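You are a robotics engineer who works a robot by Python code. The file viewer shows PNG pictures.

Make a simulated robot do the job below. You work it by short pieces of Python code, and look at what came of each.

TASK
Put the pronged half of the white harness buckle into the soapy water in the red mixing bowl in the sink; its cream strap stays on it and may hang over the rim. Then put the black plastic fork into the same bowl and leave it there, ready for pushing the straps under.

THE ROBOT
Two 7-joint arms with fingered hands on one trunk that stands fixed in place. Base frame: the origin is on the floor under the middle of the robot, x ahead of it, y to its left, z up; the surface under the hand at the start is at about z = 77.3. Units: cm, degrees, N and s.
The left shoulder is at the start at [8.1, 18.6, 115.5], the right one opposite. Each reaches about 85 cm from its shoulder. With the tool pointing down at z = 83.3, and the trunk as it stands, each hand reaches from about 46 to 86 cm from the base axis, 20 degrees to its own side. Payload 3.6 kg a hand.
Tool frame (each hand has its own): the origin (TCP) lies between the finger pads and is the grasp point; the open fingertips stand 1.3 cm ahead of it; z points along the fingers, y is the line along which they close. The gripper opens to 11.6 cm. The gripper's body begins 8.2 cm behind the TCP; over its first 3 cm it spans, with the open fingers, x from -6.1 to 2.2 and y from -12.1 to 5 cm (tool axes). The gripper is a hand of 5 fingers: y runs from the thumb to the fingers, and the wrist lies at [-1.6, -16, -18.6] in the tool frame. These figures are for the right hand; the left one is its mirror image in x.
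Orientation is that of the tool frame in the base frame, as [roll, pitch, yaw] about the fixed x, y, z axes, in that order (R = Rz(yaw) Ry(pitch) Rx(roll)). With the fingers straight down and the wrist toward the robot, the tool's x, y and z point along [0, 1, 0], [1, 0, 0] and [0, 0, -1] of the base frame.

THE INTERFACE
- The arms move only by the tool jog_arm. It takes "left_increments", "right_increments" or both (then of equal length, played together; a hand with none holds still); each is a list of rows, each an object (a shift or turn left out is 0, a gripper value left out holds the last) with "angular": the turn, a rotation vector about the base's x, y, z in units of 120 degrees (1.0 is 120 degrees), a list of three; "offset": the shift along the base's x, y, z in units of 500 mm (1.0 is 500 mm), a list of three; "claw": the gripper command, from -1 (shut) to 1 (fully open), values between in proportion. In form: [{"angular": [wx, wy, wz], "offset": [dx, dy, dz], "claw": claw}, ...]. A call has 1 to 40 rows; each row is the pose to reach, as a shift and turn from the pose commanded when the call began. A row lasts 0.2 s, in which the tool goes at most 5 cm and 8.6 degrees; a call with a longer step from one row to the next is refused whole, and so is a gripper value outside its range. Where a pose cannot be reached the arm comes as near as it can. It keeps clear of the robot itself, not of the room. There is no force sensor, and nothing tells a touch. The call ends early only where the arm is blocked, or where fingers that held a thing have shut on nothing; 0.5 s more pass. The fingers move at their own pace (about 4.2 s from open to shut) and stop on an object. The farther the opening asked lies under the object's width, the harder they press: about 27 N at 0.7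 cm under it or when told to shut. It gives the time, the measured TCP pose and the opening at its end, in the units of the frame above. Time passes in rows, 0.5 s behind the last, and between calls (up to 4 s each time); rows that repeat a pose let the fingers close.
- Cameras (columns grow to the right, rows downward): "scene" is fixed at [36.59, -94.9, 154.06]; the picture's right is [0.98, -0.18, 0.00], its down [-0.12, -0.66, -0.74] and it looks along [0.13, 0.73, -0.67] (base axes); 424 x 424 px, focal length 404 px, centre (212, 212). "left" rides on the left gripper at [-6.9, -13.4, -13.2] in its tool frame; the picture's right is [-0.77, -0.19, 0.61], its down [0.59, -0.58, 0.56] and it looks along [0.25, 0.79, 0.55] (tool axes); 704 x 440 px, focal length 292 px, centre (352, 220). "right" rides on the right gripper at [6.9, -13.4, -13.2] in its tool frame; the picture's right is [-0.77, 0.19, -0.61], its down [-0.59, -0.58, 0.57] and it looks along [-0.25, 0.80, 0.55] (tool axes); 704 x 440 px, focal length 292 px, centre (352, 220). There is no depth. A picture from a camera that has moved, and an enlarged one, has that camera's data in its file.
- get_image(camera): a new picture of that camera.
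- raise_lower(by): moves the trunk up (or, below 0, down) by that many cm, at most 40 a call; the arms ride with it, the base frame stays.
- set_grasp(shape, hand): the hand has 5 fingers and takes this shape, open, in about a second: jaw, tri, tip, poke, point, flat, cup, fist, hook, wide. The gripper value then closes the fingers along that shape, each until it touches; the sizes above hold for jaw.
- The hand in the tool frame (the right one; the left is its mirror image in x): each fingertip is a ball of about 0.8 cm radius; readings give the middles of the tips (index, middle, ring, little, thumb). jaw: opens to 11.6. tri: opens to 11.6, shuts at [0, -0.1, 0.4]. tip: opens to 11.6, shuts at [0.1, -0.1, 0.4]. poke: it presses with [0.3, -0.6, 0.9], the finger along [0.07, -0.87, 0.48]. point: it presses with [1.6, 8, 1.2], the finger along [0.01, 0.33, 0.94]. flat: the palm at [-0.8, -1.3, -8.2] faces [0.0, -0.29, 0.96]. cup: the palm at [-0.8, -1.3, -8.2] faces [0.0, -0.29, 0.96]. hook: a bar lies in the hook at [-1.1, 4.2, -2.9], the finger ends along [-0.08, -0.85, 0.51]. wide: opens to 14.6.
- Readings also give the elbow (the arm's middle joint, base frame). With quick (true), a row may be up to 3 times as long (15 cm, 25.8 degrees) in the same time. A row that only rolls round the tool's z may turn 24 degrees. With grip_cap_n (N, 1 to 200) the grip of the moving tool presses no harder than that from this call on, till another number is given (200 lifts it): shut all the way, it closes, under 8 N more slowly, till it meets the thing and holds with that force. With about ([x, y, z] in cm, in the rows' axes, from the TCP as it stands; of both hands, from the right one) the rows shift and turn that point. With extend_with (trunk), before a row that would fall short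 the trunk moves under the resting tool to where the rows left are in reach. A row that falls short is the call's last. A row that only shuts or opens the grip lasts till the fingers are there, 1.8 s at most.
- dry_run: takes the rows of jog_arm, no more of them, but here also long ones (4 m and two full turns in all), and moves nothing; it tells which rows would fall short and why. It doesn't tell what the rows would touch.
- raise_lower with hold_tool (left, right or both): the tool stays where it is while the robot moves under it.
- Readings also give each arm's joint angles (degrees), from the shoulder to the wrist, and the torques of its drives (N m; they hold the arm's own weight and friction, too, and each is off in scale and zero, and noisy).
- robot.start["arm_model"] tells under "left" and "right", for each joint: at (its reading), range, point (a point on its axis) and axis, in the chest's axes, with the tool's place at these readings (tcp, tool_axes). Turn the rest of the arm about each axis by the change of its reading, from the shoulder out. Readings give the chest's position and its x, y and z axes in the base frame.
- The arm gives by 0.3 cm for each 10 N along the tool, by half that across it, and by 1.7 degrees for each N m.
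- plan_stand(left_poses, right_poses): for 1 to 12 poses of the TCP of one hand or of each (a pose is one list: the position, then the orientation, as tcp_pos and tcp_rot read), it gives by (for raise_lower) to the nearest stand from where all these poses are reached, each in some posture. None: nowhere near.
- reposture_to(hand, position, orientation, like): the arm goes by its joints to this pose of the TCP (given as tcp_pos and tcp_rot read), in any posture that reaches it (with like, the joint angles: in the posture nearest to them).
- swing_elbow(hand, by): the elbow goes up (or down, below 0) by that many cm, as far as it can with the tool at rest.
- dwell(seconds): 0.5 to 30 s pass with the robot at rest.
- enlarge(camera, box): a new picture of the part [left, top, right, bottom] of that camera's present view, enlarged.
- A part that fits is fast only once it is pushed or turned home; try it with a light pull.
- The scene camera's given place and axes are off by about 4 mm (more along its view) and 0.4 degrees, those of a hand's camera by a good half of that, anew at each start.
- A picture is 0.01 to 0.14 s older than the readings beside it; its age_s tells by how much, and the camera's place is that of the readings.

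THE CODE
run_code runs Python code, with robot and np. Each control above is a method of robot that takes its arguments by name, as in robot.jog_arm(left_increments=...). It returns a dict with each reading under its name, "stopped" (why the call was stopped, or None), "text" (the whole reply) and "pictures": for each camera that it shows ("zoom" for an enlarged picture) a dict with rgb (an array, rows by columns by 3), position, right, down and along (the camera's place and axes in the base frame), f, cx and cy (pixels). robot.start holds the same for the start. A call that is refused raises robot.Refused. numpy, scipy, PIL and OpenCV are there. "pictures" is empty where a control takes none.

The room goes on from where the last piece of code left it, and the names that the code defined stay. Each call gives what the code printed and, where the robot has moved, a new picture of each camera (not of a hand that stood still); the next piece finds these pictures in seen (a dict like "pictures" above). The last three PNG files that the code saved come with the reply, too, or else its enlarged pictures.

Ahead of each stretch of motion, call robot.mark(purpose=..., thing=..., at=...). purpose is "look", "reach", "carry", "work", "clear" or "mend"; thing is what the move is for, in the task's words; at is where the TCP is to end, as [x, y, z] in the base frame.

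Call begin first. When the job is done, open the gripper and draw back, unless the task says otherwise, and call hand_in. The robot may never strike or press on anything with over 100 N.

Request:
begin()

```text
The code runs in /workdir/runs/start0.
time: 0.0
left_tcp_pos: [59.87, -1.43, 117.71]
left_tcp_rot: [179.9, 0.0, 90.0]
left_gripper_width: 11.57
left_shape: jaw
left_fingertips: [[-0.87, 6.59, 0.41], [0.97, 6.61, 0.44], [2.86, 6.61, 0.0], [4.4, 6.69, -1.98], [0.01, -6.78, 0.39]]
left_joint angles: [92.7, 26.1, -28.5, 94.1, 35.9, -115.2, 52.6]
left_joint torques: [17.58, 5.73, 5.26, 0.89, -1.07, 0.97, -0.04]
left_elbow: [39.27, 20.77, 116.25]
right_tcp_pos: [43.82, -40.79, 116.96]
right_tcp_rot: [-179.9, 0.0, 90.0]
right_gripper_width: 11.61
right_shape: jaw
right_fingertips: [[0.84, 6.59, 0.47], [-1.0, 6.62, 0.47], [-2.85, 6.6, 0.02], [-4.38, 6.61, -2.05], [0.03, -6.64, 0.37]]
right_joint angles: [1.0, 90.5, 51.6, 111.4, -91.0, 87.3, -158.0]
right_joint torques: [5.99, 12.47, 6.02, -0.78, -0.47, -1.39, 0.01]
right_elbow: [8.14, -50.47, 116.0]
trunk travel left (down, up): [-33.2, 43.0]
chest position: [3.9, -0.07, 113.95]
chest axes: [[0.9915, 0.0002, -0.1305], [-0.0002, 1.0, 0.0003], [0.1305, -0.0003, 0.9915]]
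at 0 s; pictures: scene, right, left
```

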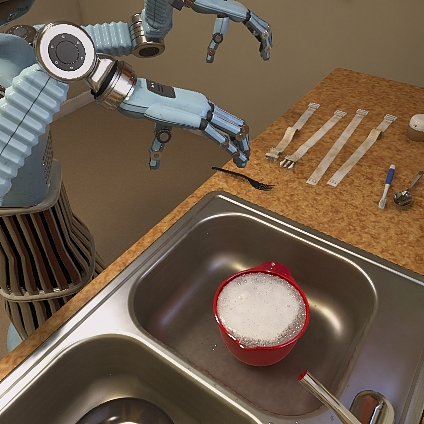

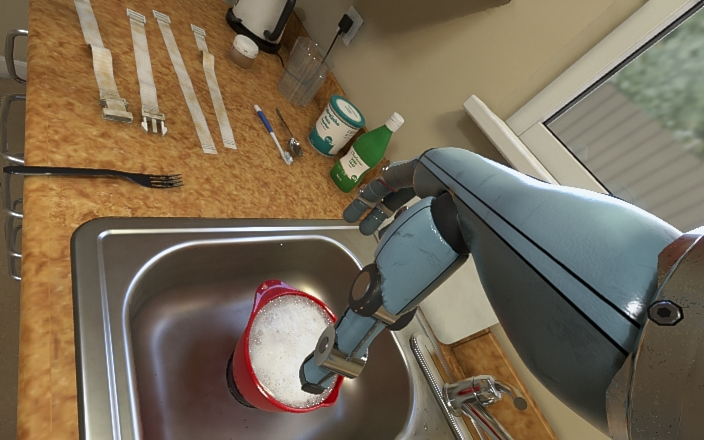

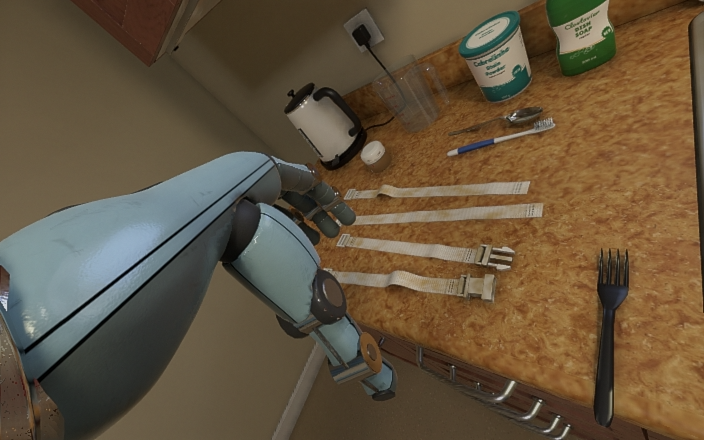

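```python
import json
print(robot.start.keys())
for k,p in robot.start['pictures'].items():
    print(k,{a:(b if a!='rgb' else b.shape) for a,b in p.items()})
print(robot.start['arm_model'])
from PIL import Image
z1=robot.enlarge(camera='left',box=[420,220,540,320])
z2=robot.enlarge(camera='right',box=[85,70,195,160])
z3=robot.enlarge(camera='scene',box=[255,130,315,190])
for z in (z1,z2,z3):
    print({a:(b if a!='rgb' else b.shape) for a,b in z['pictures']['zoom'].items()})
```

```text
dict_keys(['stopped', 'text', 'time', 'left_tcp_pos', 'left_tcp_rot', 'left_gripper_width', 'left_shape', 'left_fingertips', 'left_joint angles', 'left_joint torques', 'left_elbow', 'right_tcp_pos', 'right_tcp_rot', 'right_gripper_width', 'right_shape', 'right_fingertips', 'right_joint angles', 'right_joint torques', 'right_elbow', 'trunk travel left (down, up)', 'chest position', 'chest axes', 'pictures', 'arm_model'])
scene {'position': array([ 36.59, -94.9 , 154.06]), 'right': array([ 0.9843, -0.1767,  0.    ]), 'down': array([-0.1184, -0.6599, -0.7419]), 'along': array([ 0.1311,  0.7303, -0.6705]), 'f': 403.7, 'cx': 212.0, 'cy': 212.0, 'age_s': 0.047, 'rgb': (424, 424, 3)}
right {'position': array([ 30.42, -33.9 , 130.23]), 'right': array([ 0.1879, -0.7692,  0.6107]), 'down': array([-0.5763, -0.5899, -0.5656]), 'along': array([ 0.7954, -0.2456, -0.5542]), 'f': 292.4, 'cx': 352.0, 'cy': 220.0, 'age_s': 0.034, 'rgb': (440, 704, 3)}
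left {'position': array([ 46.43,  -8.26, 130.79]), 'right': array([-0.1864, -0.7689, -0.6116]), 'down': array([-0.5785,  0.589 , -0.5642]), 'along': array([ 0.7941,  0.2486, -0.5546]), 'f': 292.4, 'cx': 352.0, 'cy': 220.0, 'age_s': 0.029, 'rgb': (440, 704, 3)}
{'left': {'at': [92.72, 26.11, -28.5, 94.09, 35.9, -115.17, 52.56], 'range': [[-66.0, 170.0], [-23.0, 147.0], [-147.0, 147.0], [2.0, 144.0], [-164.0, 164.0], [-115.0, 115.0], [-172.0, 172.0]], 'point': [[1.96, 12.5, 0.0], [3.97, 18.68, 2.01], [13.21, 19.94, 2.87], [34.85, 20.8, 6.9], [37.37, 14.42, 13.71], [36.62, 0.35, 27.32], [41.15, 0.35, 24.2]], 'axis': [[0.0001, -0.9554, -0.2952], [-0.0478, -0.2949, 0.9543], [-0.9868, -0.1343, -0.0909], [0.159, -0.6907, -0.7055], [0.0385, 0.7184, -0.6946], [-0.4497, -0.6083, -0.654], [-0.824, 0.0001, 0.5665]], 'slides': [False, False, False, False, False, False, False], 'tcp': [54.92, -1.27, 10.93], 'tool_axes': [[-0.0002, 1.0, -0.0004], [0.9915, 0.0003, 0.1304], [0.1304, -0.0004, -0.9915]]}, 'right': {'at': [1.03, 90.51, 51.57, 111.39, -90.99, 87.29, -158.0], 'range': [[-66.0, 170.0], [-23.0, 147.0], [-147.0, 147.0], [2.0, 144.0], [-164.0, 164.0], [-115.0, 115.0], [-172.0, 172.0]], 'point': [[1.96, -12.42, 0.01], [2.0, -19.22, 0.02], [2.04, -28.58, 0.1], [3.93, -50.39, 2.62], [9.79, -49.64, 10.27], [20.83, -42.31, 24.68], [25.36, -42.31, 21.57]], 'axis': [[-0.0001, -0.9552, 0.2958], [-0.9998, -0.0053, -0.0175], [0.0051, -0.9999, 0.0093], [-0.7941, 0.0016, 0.6078], [0.564, 0.3745, 0.7359], [-0.2128, 0.9271, -0.3087], [0.8237, 0.0002, -0.5671]], 'slides': [False, False, False, False, False, False, False], 'tcp': [39.12, -40.68, 8.29], 'tool_axes': [[-0.0003, 1.0, -0.0001], [0.9915, 0.0003, 0.1297], [0.1297, 0.0, -0.9915]]}}
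{'position': array([ 46.43,  -8.26, 130.79]), 'right': array([-0.1864, -0.7689, -0.6116]), 'down': array([-0.5785,  0.589 , -0.5642]), 'along': array([ 0.7941,  0.2486, -0.5546]), 'f': 1286.5, 'cx': -211.2, 'cy': -0.0, 'age_s': 0.029, 'rgb': (440, 704, 3)}
{'position': array([ 30.42, -33.9 , 130.23]), 'right': array([ 0.1879, -0.7692,  0.6107]), 'down': array([-0.5763, -0.5899, -0.5656]), 'along': array([ 0.7954, -0.2456, -0.5542]), 'f': 1429.5, 'cx': 1388.4, 'cy': 733.3, 'age_s': 0.034, 'rgb': (440, 704, 3)}
{'position': array([ 36.59, -94.9 , 154.06]), 'right': array([ 0.9843, -0.1767,  0.    ]), 'down': array([-0.1184, -0.6599, -0.7419]), 'along': array([ 0.1311,  0.7303, -0.6705]), 'f': 2852.5, 'cx': -303.9, 'cy': 579.5, 'age_s': 0.047, 'rgb': (424, 424, 3)}
at 0 s; pictures: 002_zoom.png, 003_zoom.png, 004_zoom.png
```

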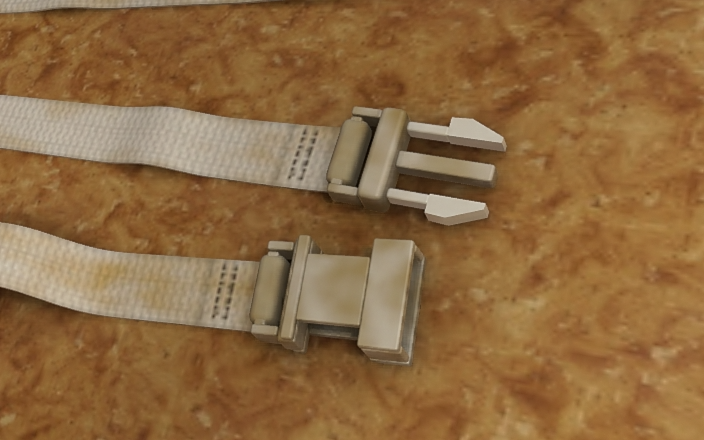

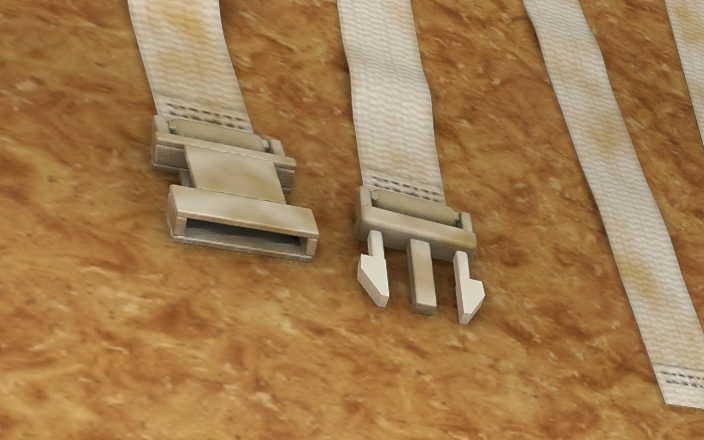

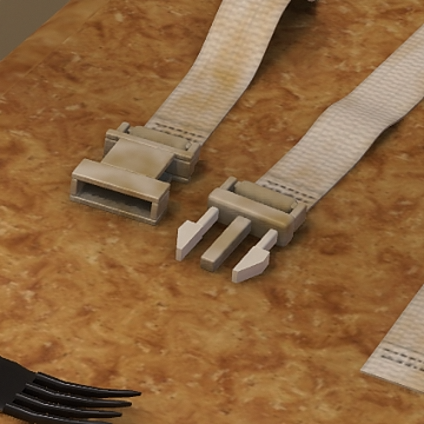

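```python
ZL,ZR,ZS=[z['pictures']['zoom'] for z in (z1,z2,z3)]
P0=robot.start['pictures']
def ray(p,u,v):
    d=np.array(p['along'])+np.array(p['right'])*(u-p['cx'])/p['f']+np.array(p['down'])*(v-p['cy'])/p['f']
    return np.array(p['position'],float),d/np.linalg.norm(d)
def onz(p,u,v,z):
    o,d=ray(p,u,v); return o+d*(z-o[2])/d[2]
def tri(*obs):
    A=np.zeros((3,3));b=np.zeros(3);rs=[]
    for p,u,v in obs:
        o,d=ray(p,u,v);M=np.eye(3)-np.outer(d,d);A+=M;b+=M@o;rs.append((o,M))
    x=np.linalg.solve(A,b)
    return x.round(2),[round(float(np.linalg.norm(M@(x-o))),2) for o,M in rs]
def proj(p,x):
    d=np.array(x,float)-p['position'];a=d@p['along']
    return np.array([p['cx']+p['f']*(d@p['right'])/a,p['cy']+p['f']*(d@p['down'])/a]).T
print('center prong tip',tri((ZL,492,172),(ZR,425,306),(ZS,209,260)))
print('near prong tip',tri((ZL,487,208),(ZR,385,298),(ZS,180,251)))
print('far prong tip',tri((ZL,504,141),(ZR,465,315),(ZS,236,272)))
print('bar center',tri((ZL,383,155),(ZR,417,227),(ZS,251,206)))
print('strap edge near',tri((ZL,290,188),(ZR,361,178),(ZS,262,176)))
print('socket corner',tri((ZL,415,240),(ZR,318,230),(ZS,158,197)))
f1=robot.enlarge(camera='left',box=[480,240,704,440])['pictures']['zoom']
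f2=robot.enlarge(camera='right',box=[0,120,200,230])['pictures']['zoom']
f3=robot.enlarge(camera='scene',box=[205,140,285,220])['pictures']['zoom']
```

```text
center prong tip (array([ 71.3 , -12.07,  91.34]), [0.24, 0.13, 0.36])
near prong tip (array([ 70.42, -11.26,  91.31]), [0.18, 0.19, 0.37])
far prong tip (array([ 72.04, -12.97,  91.35]), [0.21, 0.16, 0.35])
bar center (array([73.58, -9.82, 91.97]), [0.19, 0.15, 0.34])
strap edge near (array([75.16, -6.71, 91.  ]), [0.19, 0.08, 0.27])
socket corner (array([70.18, -8.93, 92.26]), [0.18, 0.23, 0.4])
at 0 s; pictures: 005_zoom.png, 006_zoom.png, 007_zoom.png
```

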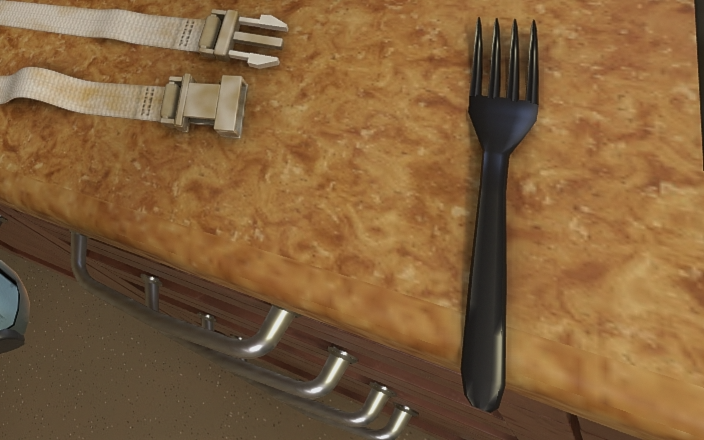

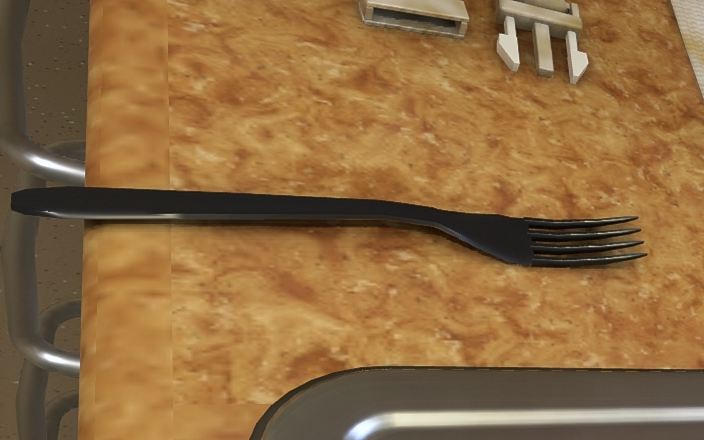

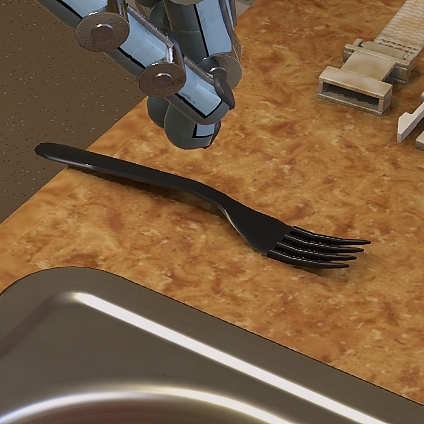

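```python
print('handle end',tri((f1,485,410),(f2,12,201),(f3,36,149)))
print('tine far(+y)',tri((f1,479,17),(f2,638,217),(f3,370,241)))
print('tine near',tri((f1,534,20),(f2,647,255),(f3,349,266)))
print('neck',tri((f1,496,153),(f2,432,216),(f3,222,200)))
print('head corner far',tri((f1,469,97),(f2,527,218),(f3,291,226)))
print('head corner near',tri((f1,538,103),(f2,529,265),(f3,265,255)))
for uv in [(0,205),(300,300),(700,420)]: print('edge L',onz(f1,*uv,90.5))
for uv in [(88,20),(80,420)]: print('edge R',onz(f2,*uv,90.5))
for uv in [(170,20),(170,420)]: print('edge seam R',onz(f2,*uv,91))
# strap ends
print('pronged strap end',tri((P0['left'],339,240),(P0['right'],135,11),(P0['scene'],341,111)))
print('socket strap end',onz(P0['scene'],315,104,91))
print('strap3 near end',tri((P0['left'],542,210),(P0['right'],210,153),(P0['scene'],311,183)))
print('strap3 far end',tri((P0['right'],160,12),(P0['scene'],363,110)))
b1=robot.enlarge(camera='scene',box=[200,250,325,375])['pictures']['zoom']
b2=robot.enlarge(camera='right',box=[200,270,380,430])['pictures']['zoom']
b3=robot.enlarge(camera='left',box=[320,160,560,310])['pictures']['zoom']
```

```text
handle end (array([52.44, -8.27, 90.65]), [0.09, 0.35, 0.44])
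tine far(+y) (array([ 66.06, -20.29,  92.17]), [0.17, 0.21, 0.37])
tine near (array([ 64.59, -21.81,  92.08]), [0.15, 0.21, 0.36])
neck (array([ 60.08, -15.82,  92.03]), [0.2, 0.22, 0.39])
head corner far (array([ 63.28, -17.25,  91.11]), [0.2, 0.31, 0.46])
head corner near (array([ 61.47, -19.04,  91.04]), [0.24, 0.23, 0.43])
edge L [72.80265662 10.56489696 90.5       ]
edge L [59.01346453 -4.23098663 90.5       ]
edge L [ 50.0835113  -14.14375217  90.5       ]
edge R [60.43861254 -2.57884181 90.5       ]
edge R [ 48.02700352 -15.15406462  90.5       ]
edge seam R [62.10763379 -3.88007903 91.        ]
edge seam R [ 49.10397535 -16.75228196  91.        ]
pronged strap end (array([98.32, 13.68, 91.77]), [0.43, 0.1, 0.51])
socket strap end [91.88629492 20.22657695 91.        ]
strap3 near end (array([ 75.7 , -19.74,  91.1 ]), [0.17, 0.11, 0.23])
strap3 far end (array([105.32,  13.04,  91.65]), [0.3, 0.3])
at 0 s; pictures: 008_zoom.png, 009_zoom.png, 010_zoom.png
```

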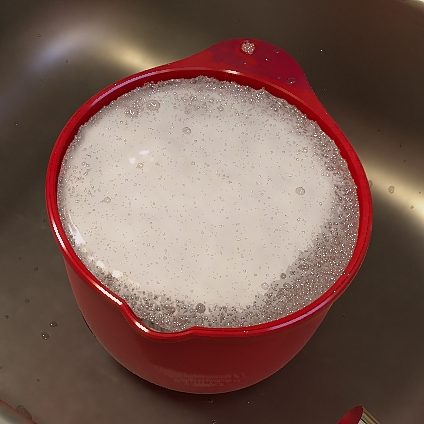

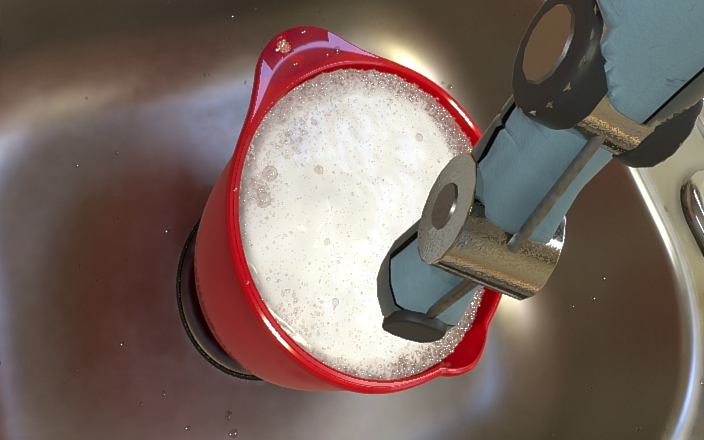

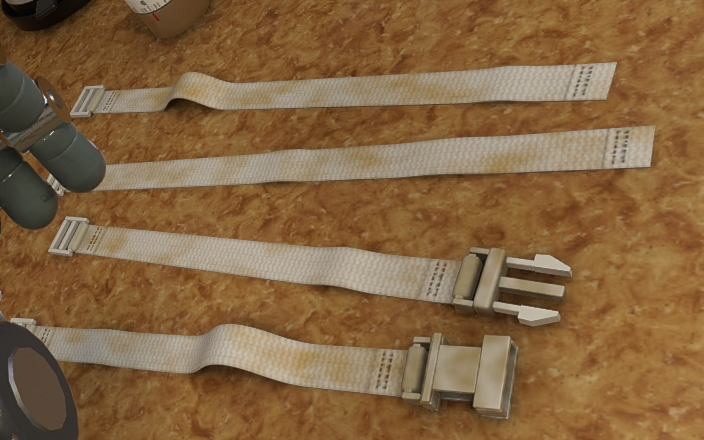

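```python
from scipy.optimize import least_squares
print('handle bubble',tri((b1,248,46),(b2,284,46)))
print('spout',tri((b1,160,337),(b2,468,370)))
# rim outer points
r1=[(47,185),(55,143),(82,104),(120,81),(360,165),(372,212),(364,255),(335,297),(290,323),(240,334),(60,243),(90,281)]
r2=[(228,215),(233,270),(255,320),(290,359),(340,385),(390,391),(440,87),(470,117),(400,65)]
def res(x):
    out=[]
    for p,pts in ((b1,r1),(b2,r2)):
        for u,v in pts:
            q=onz(p,u,v,x[2]);out.append(np.hypot(*(q[:2]-x[:2]))-x[3])
    return out
s=least_squares(res,[55,-45,85,9]);print(s.x,np.round(s.fun,2))
print('foam bubble',tri((b1,300,191),(b2,419,137)), tri((b1,187,130),(b2,319,170)),tri((b1,153,105),(b2,268,173)))
print('bowl base front',[onz(b1,200,393,z) for z in (73,75,77)])
print('tap tip',[onz(P0['scene'],301,375,z) for z in (100,105,110,115,120)])
t1=robot.enlarge(camera='scene',box=[280,330,424,424])['pictures']['zoom']
t2=robot.enlarge(camera='right',box=[380,310,560,440])['pictures']['zoom']
t3=robot.enlarge(camera='scene',box=[0,0,424,424])['pictures']['zoom']
```

```text
handle bubble (array([ 59.7 , -41.36,  88.15]), [0.28, 0.28])
spout (array([ 49.34, -59.42,  87.26]), [0.03, 0.03])
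[ 54.364217   -51.17358444  88.15739357   9.26944898] [ 0.14  0.11  0.01 -0.28 -0.42 -0.2  -0.08  0.05  0.04  0.07  0.25  0.17
  0.04  0.15  0.09 -0.07 -0.3  -0.42  0.22  0.16  0.25]
foam bubble (array([ 59.76, -51.92,  87.51]), [0.32, 0.32]) (array([ 54.39, -46.67,  87.63]), [0.29, 0.29]) (array([ 52.94, -44.18,  87.24]), [0.3, 0.3])
bowl base front [array([ 53.6378416 , -55.93788691,  73.        ]), array([ 53.21721881, -56.89920231,  75.        ]), array([ 52.79659603, -57.86051771,  77.        ])]
tap tip [array([ 53.3250356, -71.2207966, 100.       ]), array([ 51.77721506, -73.41088201, 105.        ]), array([ 50.22939453, -75.60096741, 110.        ]), array([ 48.681574  , -77.79105282, 115.        ]), array([ 47.13375347, -79.98113822, 120.        ])]
at 0 s; pictures: 011_zoom.png, 012_zoom.png, 013_zoom.png
```

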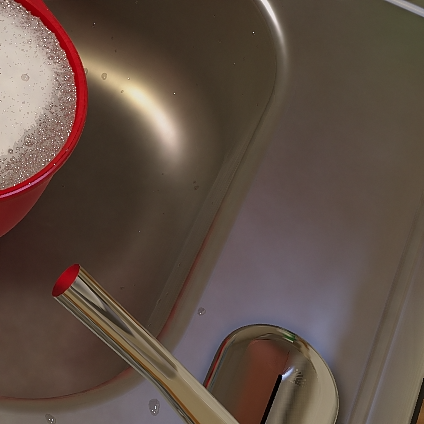

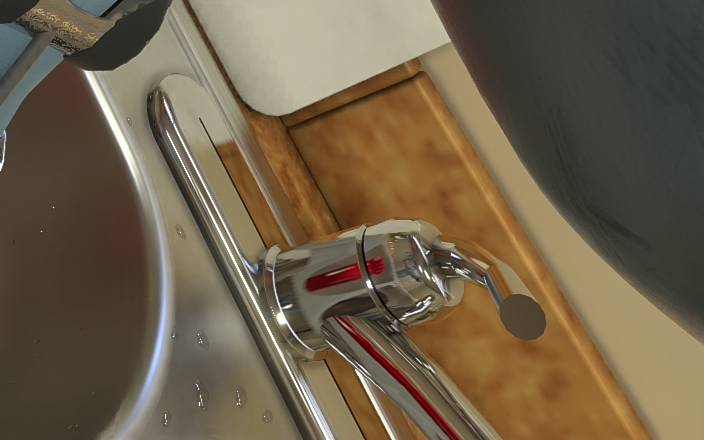

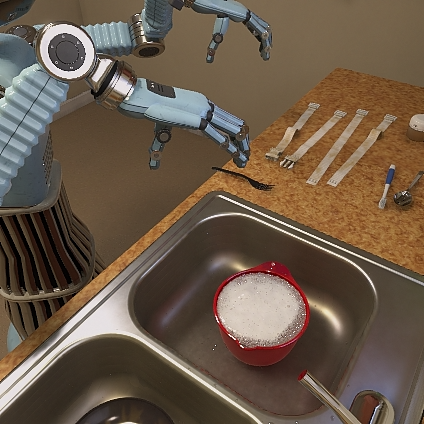

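```python
print('tap lever tip',tri((t1,66,280),(t2,523,317)))
h1=robot.enlarge(camera='scene',box=[140,70,260,190])['pictures']['zoom']
g1=robot.enlarge(camera='left',box=[450,235,530,310])['pictures']['zoom']
g2=robot.enlarge(camera='right',box=[95,90,175,142])['pictures']['zoom']
```

```text
tap lever tip (array([ 51.11, -74.91, 108.58]), [0.28, 0.28])
at 0 s; pictures: 014_zoom.png, 015_zoom.png, 016_zoom.png
```

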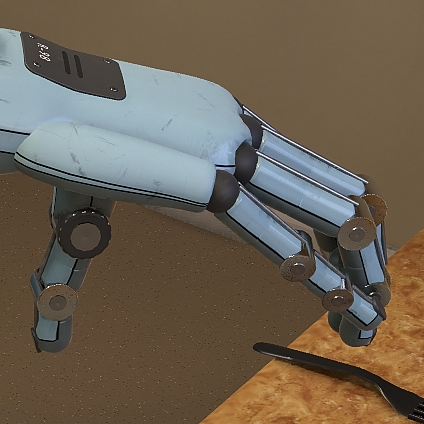

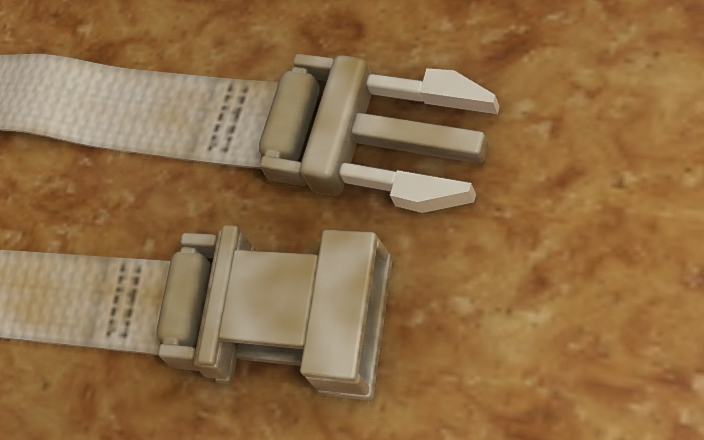

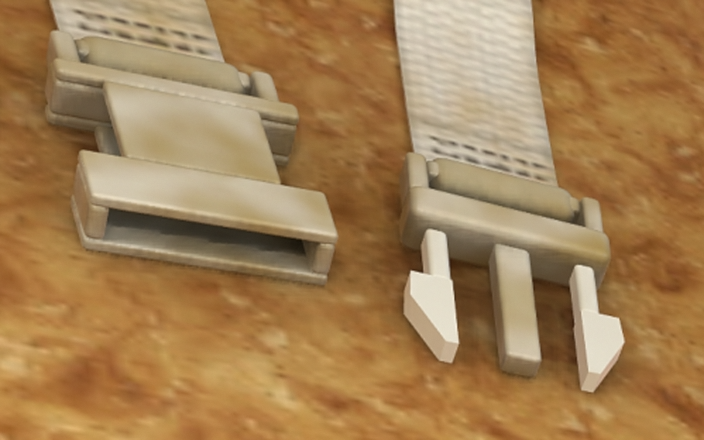

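```python
U=np.array([0.72,0.694,0]);W=np.array([0.694,-0.72,0])
def show(n,*o):
    x,e=tri(*o);print(f'{n:28s}',x,e,'u %.2f w %.2f'%(x@U,x@W));return x
show('c prong tip top near',(g1,480,151),(g2,505,358))
show('c prong tip top far',(g1,485,133),(g2,539,361))
show('c prong tip bot near',(g1,480,163),(g2,505,372))
show('near prong tip top',(g1,473,186),(g2,451,344))
show('far prong tip top',(g1,496,98),(g2,590,373))
show('far tab rear out',(g1,427,69),(g2,617,317))
show('near tab rear out',(g1,391,195),(g2,411,271))
show('bar top front near',(g1,333,177),(g2,413,212))
show('bar top front far',(g1,364,60),(g2,606,252))
show('rear top near',(g1,262,160),(g2,410,154))
show('rear top far',(g1,296,57),(g2,596,199))
show('socket front top far',(g1,376,234),(g2,336,236))
show('socket front top near',(g1,359,378),(g2,90,196))
show('socket front bot near',(g1,370,398),(g2,84,248))
show('socket front bot far',(g1,389,260),(g2,326,283))
show('socket top rear far of front',(g1,324,231),(g2,324,193))
show('socket rear flange far',(g1,237,228),(g2,296,118))
show('strap edge near',(g1,260,167),(g2,413,152))
# texture matches on the counter
import cv2
def ortho(p,z,x0,x1,y0,y1,res=0.05,U_=np.array([1,0,0.]),W_=np.array([0,1.,0])):
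    a=np.arange(x0,x1,res);b=np.arange(y0,y1,res)
    A,B=np.meshgrid(a,b)
    X=A[...,None]*U_+B[...,None]*W_+np.array([0,0,z])
    uv=proj(p,X.reshape(-1,3)).reshape(A.shape+(2,)).astype(np.float32)
    return cv2.remap(np.ascontiguousarray(p['rgb']),uv[...,0]-0.5,uv[...,1]-0.5,cv2.INTER_LINEAR)
def hp(im):
    g=im.astype(np.float32).mean(2);return cv2.GaussianBlur(g,(0,0),1.5)-cv2.GaussianBlur(g,(0,0),10)
for zz in (90.4,90.8,91.2):
    oa=ortho(f1,zz,35,42,50,58,0.04,U,W);ob=ortho(f2,zz,35,42,50,58,0.04,U,W)
    print(zz,cv2.phaseCorrelate(hp(oa),hp(ob)))
```

```text
c prong tip top near         [ 71.24 -11.87  91.45] [0.06, 0.06] u 43.06 w 57.99
c prong tip top far          [ 71.57 -12.25  91.53] [0.01, 0.01] u 43.03 w 58.49
c prong tip bot near         [ 71.42 -11.78  90.87] [0.02, 0.02] u 43.25 w 58.05
near prong tip top           [ 70.54 -11.24  91.55] [0.03, 0.03] u 42.99 w 57.05
far prong tip top            [ 72.11 -12.95  91.6 ] [0.05, 0.05] u 42.93 w 59.37
far tab rear out             [ 73.74 -12.23  91.74] [0.02, 0.02] u 44.61 w 59.98
near tab rear out            [71.39 -9.68 91.67] [0.0, 0.0] u 44.68 w 56.51
bar top front near           [72.34 -8.87 92.09] [0.01, 0.01] u 45.93 w 56.59
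bar top front far            [ 74.58 -11.22  92.25] [0.01, 0.01] u 45.91 w 59.84
rear top near                [73.77 -7.74 92.08] [0.07, 0.07] u 47.74 w 56.77
rear top far                 [ 75.91 -10.01  92.09] [0.01, 0.01] u 47.71 w 59.89
socket front top far         [70.4  -8.85 92.21] [0.01, 0.01] u 44.55 w 55.23
socket front top near        [67.55 -6.61 92.28] [0.01, 0.01] u 44.05 w 51.64
socket front bot near        [67.79 -6.5  90.86] [0.01, 0.01] u 44.30 w 51.73
socket front bot far         [70.53 -8.76 90.87] [0.06, 0.06] u 44.70 w 55.26
socket top rear far of front [71.21 -7.94 92.17] [0.01, 0.01] u 45.76 w 55.14
socket rear flange far       [72.55 -6.3  92.11] [0.01, 0.01] u 47.86 w 54.89
strap edge near              [73.81 -7.65 91.99] [0.04, 0.04] u 47.83 w 56.73
90.4 ((-0.0002860506400850227, 3.1647449244336627), 0.013169414732191298)
90.8 ((2.6658102167793203, 0.5083280584289724), 0.2197394521501329)
91.2 ((-4.673104990067259, 1.875773681256618), 0.4481567069159614)
at 0 s; pictures: none, as the robot has not moved
```

```python
from scipy.spatial.transform import Rotation as Rot, Slerp
def Rof(rpy): return Rot.from_euler('xyz',rpy,degrees=True)
def Rtool(yaw,tx=0,ty=0):
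    # tool down, closing line (thumb->fingers) at heading yaw; then turns about tool x and tool y
    return Rot.from_euler('xyz',[180,0,90+yaw],degrees=True)*Rot.from_euler('x',tx,degrees=True)*Rot.from_euler('y',ty,degrees=True)
cur={'p':np.array(robot.start['right_tcp_pos']),'R':Rof(robot.start['right_tcp_rot'])}
def row(p,R,claw=None):
    r={'offset':list(map(float,(np.array(p)-cur['p'])/50)),'angular':list(map(float,(R*cur['R'].inv()).as_rotvec(degrees=True)/120))}
    if claw is not None:r['claw']=float(claw)
    return r
def dry(poses):
    r=robot.dry_run(right_increments=[row(p,R) for p,R in poses]);print(r['text'])
print(Rtool(44,-20).as_matrix().round(2))
dry([([66,-17,106],Rtool(40)),([73,-10.4,97],Rtool(44)),([73,-10.4,92.3],Rtool(44)),([73,-10.4,110],Rtool(44,-5)),([71,-12.4,129],Rtool(44,-20)),([66,-30,129],Rtool(30,-20)),([63,-46,126],Rtool(20,-20)),([62,-47,105],Rtool(20,-5)),([53,-51.5,90.5],Rtool(20,0))])
for uv in [(205,218),(235,208),(300,238),(360,268),(378,292),(370,320),(345,375),(320,408),(285,416),(250,402),(150,336),(130,305),(140,275)]:
    q=onz(P0['scene'],*uv,91);print(uv,q.round(1),'u %.1f w %.1f'%(q@U,q@W))
B=np.array([54.36,-51.17,88.15]);print(B@U,B@W)
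```

```text
[[-0.69  0.68  0.25]
 [ 0.72  0.65  0.24]
 [ 0.    0.34 -0.94]]
right hand would fall short: row 1, 2, 3, 4, 5, 6, 7, 8, 9 (row 1: joint 7 at its end (1 is at the shoulder); short by 8.7 cm and 11.0 degrees; another posture of the arm reaches the last pose; with extend_with the robot looks for a place from which the rows are in reach)
right fingertips at the last pose, as now bent (base frame): [[58.9, -48.3, 90.1], [59.5, -50.1, 90.1], [60.2, -51.8, 90.6], [60.7, -53.3, 92.6], [46.7, -53.7, 90.2]]
(205, 218) [ 47. -28.  91.] u 14.4 w 52.7
(235, 208) [ 54.5 -25.8  91. ] u 21.3 w 56.4
(300, 238) [ 66.3 -37.9  91. ] u 21.4 w 73.3
(360, 268) [ 75.4 -48.1  91. ] u 20.9 w 86.9
(378, 292) [ 76.1 -54.3  91. ] u 17.1 w 91.9
(370, 320) [ 71.8 -59.7  91. ] u 10.2 w 92.8
(345, 375) [ 63.1 -68.5  91. ] u -2.1 w 93.1
(320, 408) [ 57.2 -72.7  91. ] u -9.3 w 92.1
(285, 416) [ 51.6 -72.9  91. ] u -13.4 w 88.3
(250, 402) [ 47. -70.  91.] u -14.7 w 83.0
(150, 336) [ 32.6 -56.   91. ] u -15.3 w 62.9
(130, 305) [ 29.4 -48.9  91. ] u -12.8 w 55.6
(140, 275) [ 31.5 -42.1  91. ] u -6.5 w 52.2
3.627219999999997 74.56824
at 0 s; pictures: scene
```

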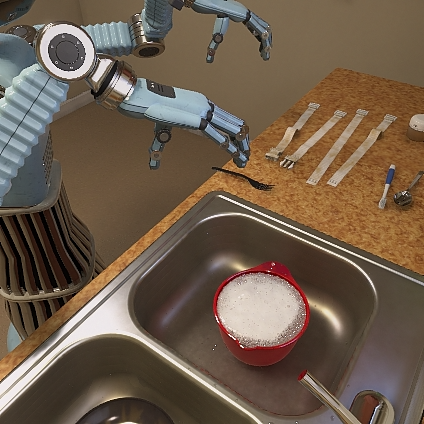

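```python
AM=robot.start['arm_model']
CH={'p':np.array(robot.start['chest position']),'A':np.array(robot.start['chest axes']).T}
def fk(q,hand='right',full=False):
    m=AM[hand];R=np.eye(3);t=np.zeros(3);pts=[]
    for i in range(7):
        a=np.array(m['axis'][i]);a=a/np.linalg.norm(a);p=np.array(m['point'][i])
        pts.append(CH['p']+CH['A']@(R@p+t))
        Ri=Rot.from_rotvec(a*np.radians(q[i]-m['at'][i])).as_matrix()
        t=R@(p-Ri@p)+t;R=R@Ri
    P=CH['p']+CH['A']@(R@np.array(m['tcp'])+t);M=CH['A']@R@np.array(m['tool_axes']).T
    return (P,Rot.from_matrix(M),np.array(pts)) if full else (P,Rot.from_matrix(M))
q0=np.array(robot.start['right_joint angles'])
P,R,pts=fk(q0,full=True);print(P,R.as_euler('xyz',degrees=True),pts.round(1))
def ik(p,R,qs,hand='right',w=0.002,lim=True):
    rg=np.array(AM[hand]['range'],float)
    if not lim: rg=rg.copy();rg[4]=[-400,400];rg[6]=[-400,400]
    def f(q):
        P,M=fk(q,hand);return np.r_[P-p,(M*R.inv()).as_rotvec(degrees=True)*0.5,w*(q-qs)]
    s=least_squares(f,np.clip(qs,rg[:,0]+1.1,rg[:,1]-1.1),bounds=(rg[:,0]+1,rg[:,1]-1))
    return s.x,np.linalg.norm(s.fun[:6])
poses=[([66,-17,106],Rtool(40)),([73,-10.4,92.3],Rtool(44)),([73,-10.4,110],Rtool(44,-5)),([71,-12.4,129],Rtool(44,-20)),([66,-30,129],Rtool(30,-20)),([63,-46,126],Rtool(20,-20)),([62,-47,105],Rtool(20,-5)),([53,-51.5,90.5],Rtool(20,0)),([55.5,-11.3,92.3],Rtool(45)),([50,-46,90.5],Rtool(45,0,-45))]
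for name,qs in (('same',q0),('flip',q0*np.array([1,1,1,1,1,-1,1])+np.array([0,0,0,0,180,0,180]))):
    print(name);q=qs
    for p,R in poses:
        q,e=ik(np.array(p),R,q,lim=False);print(p,q.round(0),round(e,2),'elbow',fk(q,full=True)[2][3].round(0))
print(Rtool(45,0,-45).as_matrix().round(2))
```

```text
[ 43.76998755 -40.75262915 117.04677372] [-1.79950302e+02 -8.97306418e-03  9.00158183e+01] [[  5.8 -12.5 113.7]
 [  5.9 -19.3 113.7]
 [  5.9 -28.6 113.8]
 [  8.1 -50.5 116. ]
 [ 15.  -49.7 122.8]
 [ 27.8 -42.4 135.7]
 [ 31.9 -42.4 132. ]]
same
[66, -17, 106] [  64.   45.   -7.   82. -113.   86. -192.] 0.0 elbow [ 33. -35. 106.]
[73, -10.4, 92.3] [  65.   30.  -15.   59. -118.   68. -209.] 0.0 elbow [ 35. -28. 103.]
[73, -10.4, 110] [  80.   36.  -11.   59. -114.   79. -203.] 0.0 elbow [ 38. -28. 111.]
[71, -12.4, 129] [  93.   41.   -4.   56. -109.   81. -201.] 0.0 elbow [ 37. -29. 120.]
[66, -30, 129] [  81.   58.    5.   67. -108.   87. -197.] 0.0 elbow [ 32. -39. 117.]
[63, -46, 126] [  73.   69.   14.   56. -107.   86. -209.] 0.0 elbow [ 27. -43. 117.]
[62, -47, 105] [  46.   62.   17.   68. -108.   83. -211.] 0.0 elbow [ 24. -45. 106.]
[53, -51.5, 90.5] [  20.   56.   30.   76. -106.   80. -221.] 0.0 elbow [ 15. -45.  98.]
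[55.5, -11.3, 92.3] [  37.   31.   -1.  112. -125.   87. -191.] 0.0 elbow [ 25. -33.  92.]
[50, -46, 90.5] [   3.   38.   38.  110. -112.   69. -258.] 0.0 elbow [  7. -40.  90.]
flip
[66, -17, 106] [ 65.  45.  -7.  82.  67. -86. -12.] 0.0 elbow [ 33. -35. 106.]
[73, -10.4, 92.3] [ 65.  30. -15.  59.  62. -68. -29.] 0.0 elbow [ 35. -28. 103.]
[73, -10.4, 110] [ 80.  35. -11.  59.  66. -79. -23.] 0.0 elbow [ 38. -28. 111.]
[71, -12.4, 129] [ 93.  41.  -4.  56.  71. -81. -21.] 0.0 elbow [ 37. -29. 120.]
[66, -30, 129] [ 81.  58.   5.  67.  72. -87. -17.] 0.0 elbow [ 32. -39. 117.]
[63, -46, 126] [ 73.  69.  14.  56.  73. -86. -29.] 0.0 elbow [ 27. -43. 117.]
[62, -47, 105] [ 46.  62.  17.  68.  72. -83. -31.] 0.0 elbow [ 24. -45. 106.]
[53, -51.5, 90.5] [ 20.  56.  30.  76.  74. -80. -41.] 0.0 elbow [ 15. -45.  98.]
[55.5, -11.3, 92.3] [ 37.  31.  -1. 112.  55. -87. -11.] 0.0 elbow [ 25. -33.  92.]
[50, -46, 90.5] [  3.  38.  38. 110.  68. -69. -78.] 0.0 elbow [  7. -40.  90.]
[[-0.5   0.71  0.5 ]
 [ 0.5   0.71 -0.5 ]
 [-0.71  0.   -0.71]]
at 0 s; pictures: none, as the robot has not moved
```

```python
q=q0
for p,R in poses+[([50,-46,90.5],Rtool(0,0,-45)),([55,-44,90.5],Rtool(-20,0,-45)),([53,-51.5,90.5],Rtool(-20,0))]:
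    q,e=ik(np.array(p),R,q,lim=True);print(p,q.round(0),round(e,2),'elbow',fk(q,full=True)[2][3].round(0))
for tp,tR in (([62,-24,108],Rtool(44)),([55,-32,112],Rtool(30))):
    qf,e=ik(np.array(tp),tR,np.array([50,55,10,95,70,-87,-5.]));print(tp,qf.round(0),e)
    for s in np.linspace(0,1,9):
        P,R,pts=fk(q0+(qf-q0)*s,full=True);print(P.round(0),'wrist',pts[5].round(0))
```

```text
[66, -17, 106] [  87.   74.  -64.   94.  -90.   49. -171.] 3.71 elbow [ 28. -42. 120.]
[73, -10.4, 92.3] [  94.   56.  -94.   79.  -90.   22. -171.] 4.73 elbow [ 35. -35. 118.]
[73, -10.4, 110] [  96.   62.  -71.   82.  -90.   42. -171.] 5.61 elbow [ 33. -37. 122.]
[71, -12.4, 129] [  98.   66.  -49.   81.  -90.   51. -171.] 6.18 elbow [ 31. -38. 124.]
[66, -30, 129] [  82.   83.  -32.   87.  -90.   58. -171.] 5.84 elbow [ 23. -45. 122.]
[63, -46, 126] [  56.   96.  -14.   87.  -90.   51. -171.] 8.55 elbow [ 16. -49. 121.]
[62, -47, 105] [  62.  102.  -56.   95.  -89.   31. -171.] 7.97 elbow [ 14. -49. 122.]
[53, -51.5, 90.5] [ 118.  105. -146.  100.  -96.    1. -171.] 7.66 elbow [ 13. -48. 124.]
[55.5, -11.3, 92.3] [ 129.   64. -146.  112.  -75.   -7. -171.] 0.01 elbow [ 29. -35. 132.]
[50, -46, 90.5] [ 121.  119. -146.  110. -153.   -6. -171.] 1.2 elbow [  6. -49. 121.]
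[50, -46, 90.5] [  19.   93.  -30.  126. -163.   68. -135.] 0.75 elbow [ 12. -50. 115.]
[55, -44, 90.5] [  49.   74.  -50.  111. -163.   95. -133.] 0.0 elbow [ 22. -46. 109.]
[53, -51.5, 90.5] [  38.  106.  -54.  103. -129.   29. -112.] 0.0 elbow [ 11. -49. 121.]
[62, -24, 108] [ 60.  51.   2.  83.  75. -93. -21.] 0.0004940062858760852
[ 44. -41. 117.] wrist [ 28. -42. 136.]
[ 47. -31. 125.] wrist [ 29. -45. 134.]
[ 46. -29. 138.] wrist [ 31. -47. 132.]
[ 46. -37. 148.] wrist [ 34. -48. 130.]
[ 51. -50. 148.] wrist [ 37. -48. 128.]
[ 60. -57. 139.] wrist [ 41. -47. 127.]
[ 68. -52. 125.] wrist [ 44. -44. 126.]
[ 69. -39. 113.] wrist [ 48. -41. 126.]
[ 62. -24. 108.] wrist [ 52. -36. 127.]
[55, -32, 112] [ 50.  63.  14.  97.  78. -98.  -7.] 0.00014097627356409392
[ 44. -41. 117.] wrist [ 28. -42. 136.]
[ 46. -29. 125.] wrist [ 28. -44. 135.]
[ 44. -26. 139.] wrist [ 30. -45. 134.]
[ 43. -34. 150.] wrist [ 31. -46. 133.]
[ 46. -46. 152.] wrist [ 33. -46. 132.]
[ 53. -55. 145.] wrist [ 35. -46. 131.]
[ 60. -54. 132.] wrist [ 37. -45. 131.]
[ 61. -44. 119.] wrist [ 40. -44. 130.]
[ 55. -32. 112.] wrist [ 42. -41. 131.]
at 0 s; pictures: none, as the robot has not moved
```

```python
def upd(r,pr=True):
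    cur['p']=np.array(r['right_tcp_pos']);cur['R']=Rof(r['right_tcp_rot']);cur['q']=np.array(r['right_joint angles']);cur['r']=r
    CH['p']=np.array(r['chest position']);CH['A']=np.array(r['chest axes']).T
    if pr:
        print('stopped',r['stopped'])
        for k in r:
            if k.startswith('right_') or k in('time','chest position'):print(k,r[k])
robot.mark(purpose='reach',thing='pronged half of the white harness buckle',at=[73.1,-10.4,92.3])
r=robot.set_grasp(shape='tri',hand='right');upd(r)
tp=np.array([70.,-13.5,103.]);tR=Rtool(44)
qf,e=ik(tp,tR,np.array([65,42,-8,75,68,-82,-20.]));print(qf,e)
try:
    r=robot.reposture_to(hand='right',position=tp.tolist(),orientation=[180,0,134],like=qf.round(1).tolist());upd(r);print(r['text'][:300])
except robot.Refused as ex: print('refused',ex)
```

```text
stopped None
time 0.9
right_tcp_pos [43.8, -40.8, 116.96]
right_tcp_rot [-179.9, 0.0, 90.0]
right_gripper_width 10.66
right_shape tri
right_fingertips [[0.96, 6.58, 0.54], [-1.0, 6.62, 0.47], [-2.71, -2.42, -4.85], [-3.75, -2.86, -5.16], [0.03, -6.64, 0.37]]
right_joint angles [1.0, 90.5, 51.6, 111.4, -91.0, 87.3, -158.0]
right_joint torques [6.33, 12.76, 5.63, -1.14, -0.5, -1.4, 0.02]
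right_elbow [8.14, -50.47, 116.0]
chest position [3.9, -0.07, 113.95]
[ 69.06653672  38.29178646 -11.27320069  69.33501333  65.83005733
 -80.66161589 -21.30656242] 0.00017553729340109367
stopped None
time 5.7
right_tcp_pos [69.93, -13.41, 103.0]
right_tcp_rot [-179.9, 0.1, 133.7]
right_gripper_width 10.69
right_shape tri
right_fingertips [[0.96, 6.58, 0.54], [-1.0, 6.62, 0.47], [-2.63, -2.66, -5.11], [-3.68, -2.76, -5.92], [0.03, -6.64, 0.37]]
right_joint angles [68.8, 38.7, -11.9, 70.2, 66.1, -80.3, -20.5]
right_joint torques [19.67, 6.55, 5.07, 4.17, 0.41, 1.36, 0.12]
right_elbow [35.02, -31.52, 106.46]
chest position [3.9, -0.04, 113.95]
time: 5.7
left_tcp_pos: [59.84, -1.38, 117.68]
left_tcp_rot: [179.9, 0.0, 90.0]
left_gripper_width: 11.57
left_shape: jaw
left_fingertips: [[-0.87, 6.59, 0.41], [0.97, 6.61, 0.44], [2.86, 6.61, 0.0], [4.4, 6.69, -1.98], [0.01, -6.78, 0.39]]
left_joint angles: [92.7, 26.1, -28.5, 94.2, 35.9, -115.3,
at 6 s; pictures: scene, right
```

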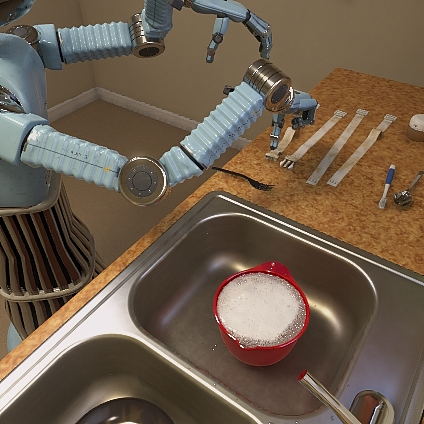

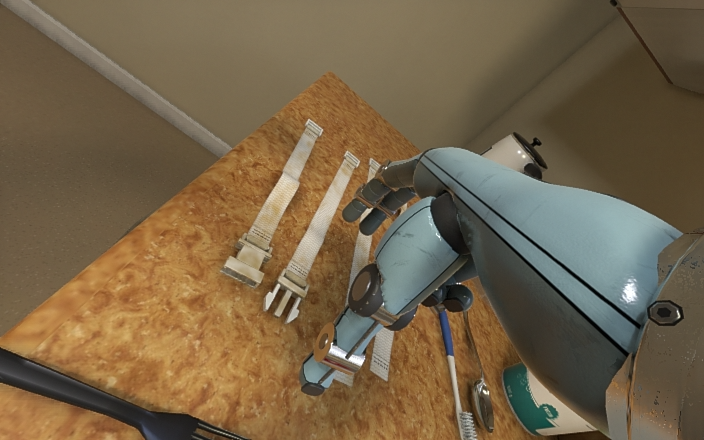

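```python
PR1=seen['right']
k1=robot.enlarge(camera='right',box=[215,235,345,330])['pictures']['zoom']
PL1=robot.get_image(camera='left')['pictures']['left']
from PIL import ImageDraw
def tips(r=None):
    r=r or cur['r'];return np.array(r['right_tcp_pos'])+Rof(r['right_tcp_rot']).apply(np.array(r['right_fingertips']))
def overlay(p,name,pts=(),balls=(),sc=1):
    im=Image.fromarray(p['rgb']);im=im.resize((im.width*sc,im.height*sc),Image.LANCZOS);d=ImageDraw.Draw(im)
    for x in pts:
        u,v=proj(p,x)*sc;d.line([u-4,v,u+4,v],fill='lime');d.line([u,v-4,u,v+4],fill='lime')
    for x in balls:
        u,v=proj(p,x)*sc;rr=0.8*p['f']/((x-p['position'])@p['along'])*sc;d.ellipse([u-rr,v-rr,u+rr,v+rr],outline='yellow')
    im.save(name)
k2=robot.enlarge(camera='right',box=[200,170,440,410])['pictures']['zoom']
BP=[[71.24,-11.87,91.45],[71.57,-12.25,91.53],[73.77,-7.74,92.08],[75.91,-10.01,92.09],[71.39,-9.68,91.67],[73.74,-12.23,91.74]]
overlay(k1,'a.png',BP);overlay(k2,'b.png',BP,tips());overlay(PL1,'c.png',BP,tips(),2)
```

```text
at 8 s; pictures: a.png, b.png, c.png
```

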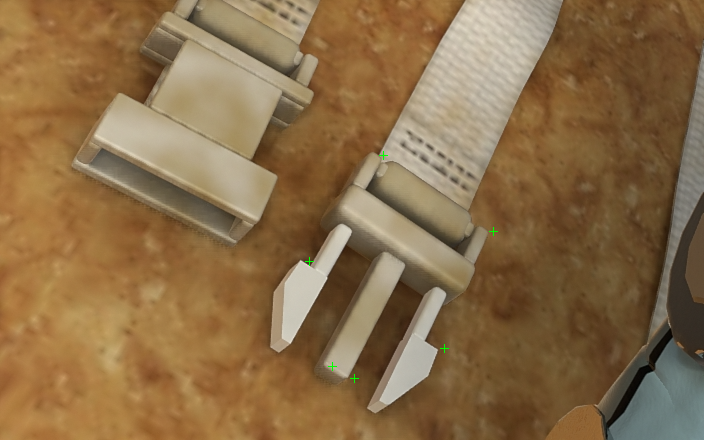

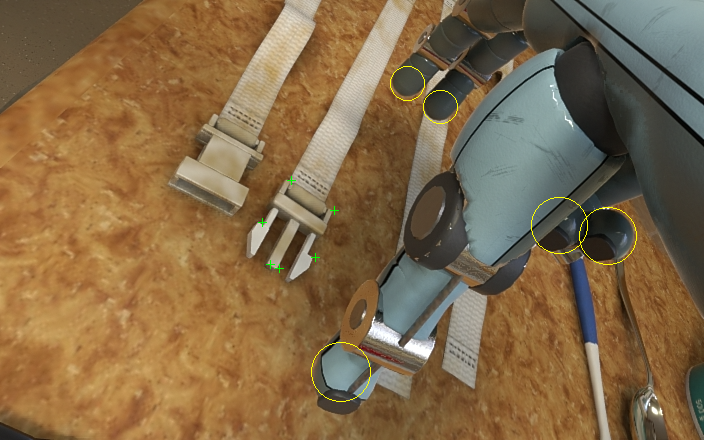

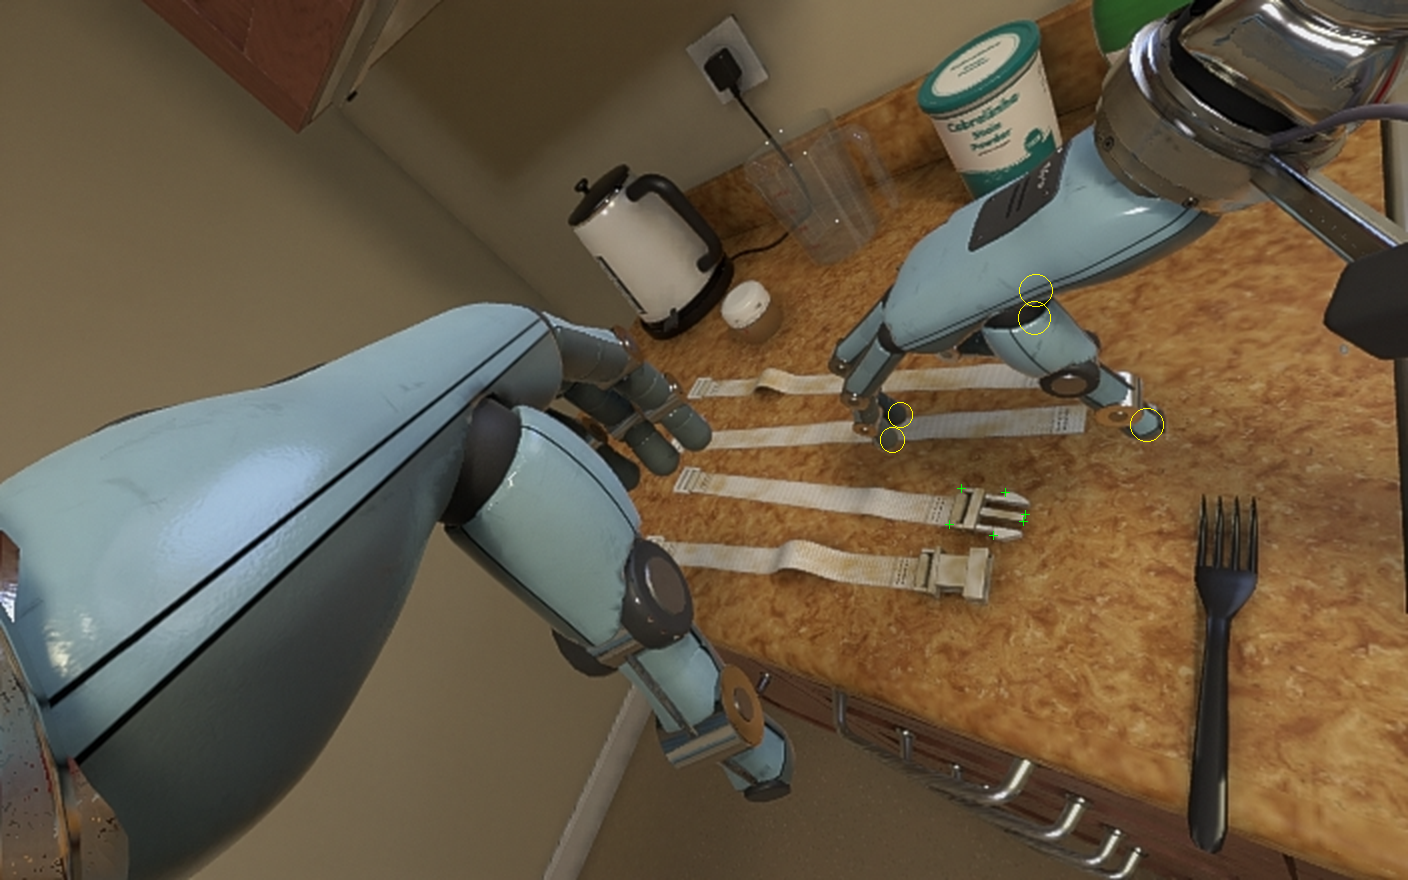

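```python
from scipy.interpolate import CubicSpline, PchipInterpolator
from scipy.spatial.transform import RotationSpline
cur['claw']=1.0
def path(wps,step=3.0,astep=6.0,claw=None,nmin=3,cfrac=(0,0.8)):
    P=np.array([cur['p']]+[np.array(w[0],float) for w in wps]);Rs=[cur['R']]+[w[1] for w in wps]
    rv=np.array([(R*cur['R'].inv()).as_rotvec(degrees=True) for R in Rs])
    d=[max(np.linalg.norm(P[i+1]-P[i])/(wps[i][2] if len(wps[i])>2 else step),np.degrees((Rs[i+1]*Rs[i].inv()).magnitude())/astep,1e-3) for i in range(len(wps))]
    s=np.r_[0,np.cumsum(d)];L=s[-1]
    fp=PchipInterpolator(s,P);fr=PchipInterpolator(s,rv)
    ramp=min(3,max(1,L/2));n=max(nmin,int(np.ceil(L+ramp)))
    t=np.arange(n)+0.5;v=np.minimum(1,np.minimum(t,n-t)/ramp);ss=np.cumsum(v)/v.sum()*L
    out=[]
    for i,x in enumerate(ss):
        c=None
        if claw is not None:
            f=np.clip(((i+1)/n-cfrac[0])/(cfrac[1]-cfrac[0]),0,1);c=cur['claw']+(claw-cur['claw'])*f
        out.append((fp(min(x,L)),Rot.from_rotvec(fr(min(x,L)),degrees=True)*cur['R'],c))
    return out
def go(wps,dryrun=False,cap=None,**kw):
    ps=path(wps,**kw);rows=[row(*x) for x in ps]
    if dryrun:
        pp=np.array([cur['p']]+[x[0] for x in ps]);print(len(rows),'rows, max step',np.linalg.norm(np.diff(pp,axis=0),axis=1).max().round(2))
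        print(robot.dry_run(right_increments=rows)['text']);return ps
    a={} if cap is None else {'grip_cap_n':cap}
    r=robot.jog_arm(right_increments=rows,**a)
    if kw.get('claw') is not None:cur['claw']=kw['claw']
    upd(r);print('tips',tips().round(2).tolist());return r
G=45.35*U+58.15*W
print(G)
robot.mark(purpose='reach',thing='pronged half of the white harness buckle',at=[float(G[0]),float(G[1]),92.3])
r=go([(G+[0,0,96.5]-0.5*U,Rtool(43.3)),(G+[0,0,93.7],Rtool(43.3))],step=1.8,claw=0.25)
```

```text
[ 73.0081 -10.3951   0.    ]
stopped None
time 11.0
right_tcp_pos [73.09, -10.52, 93.61]
right_tcp_rot [-179.8, 0.0, 133.7]
right_gripper_width 7.18
right_shape tri
right_fingertips [[0.95, 4.37, 0.39], [-0.93, 4.45, 0.43], [-2.49, -2.69, -5.14], [-3.77, -2.96, -5.99], [0.0, -4.55, 0.55]]
right_joint angles [66.0, 31.2, -15.1, 59.7, 62.5, -69.1, -27.8]
right_joint torques [19.95, 6.71, 4.52, 5.34, 0.66, 1.11, 0.12]
right_elbow [35.82, -28.44, 103.77]
chest position [3.92, -0.04, 113.95]
tips [[75.59, -6.81, 93.2], [76.95, -8.12, 93.16], [72.88, -14.17, 98.76], [73.57, -15.28, 99.61], [69.8, -13.66, 93.08]]
at 11 s; pictures: scene, right
```

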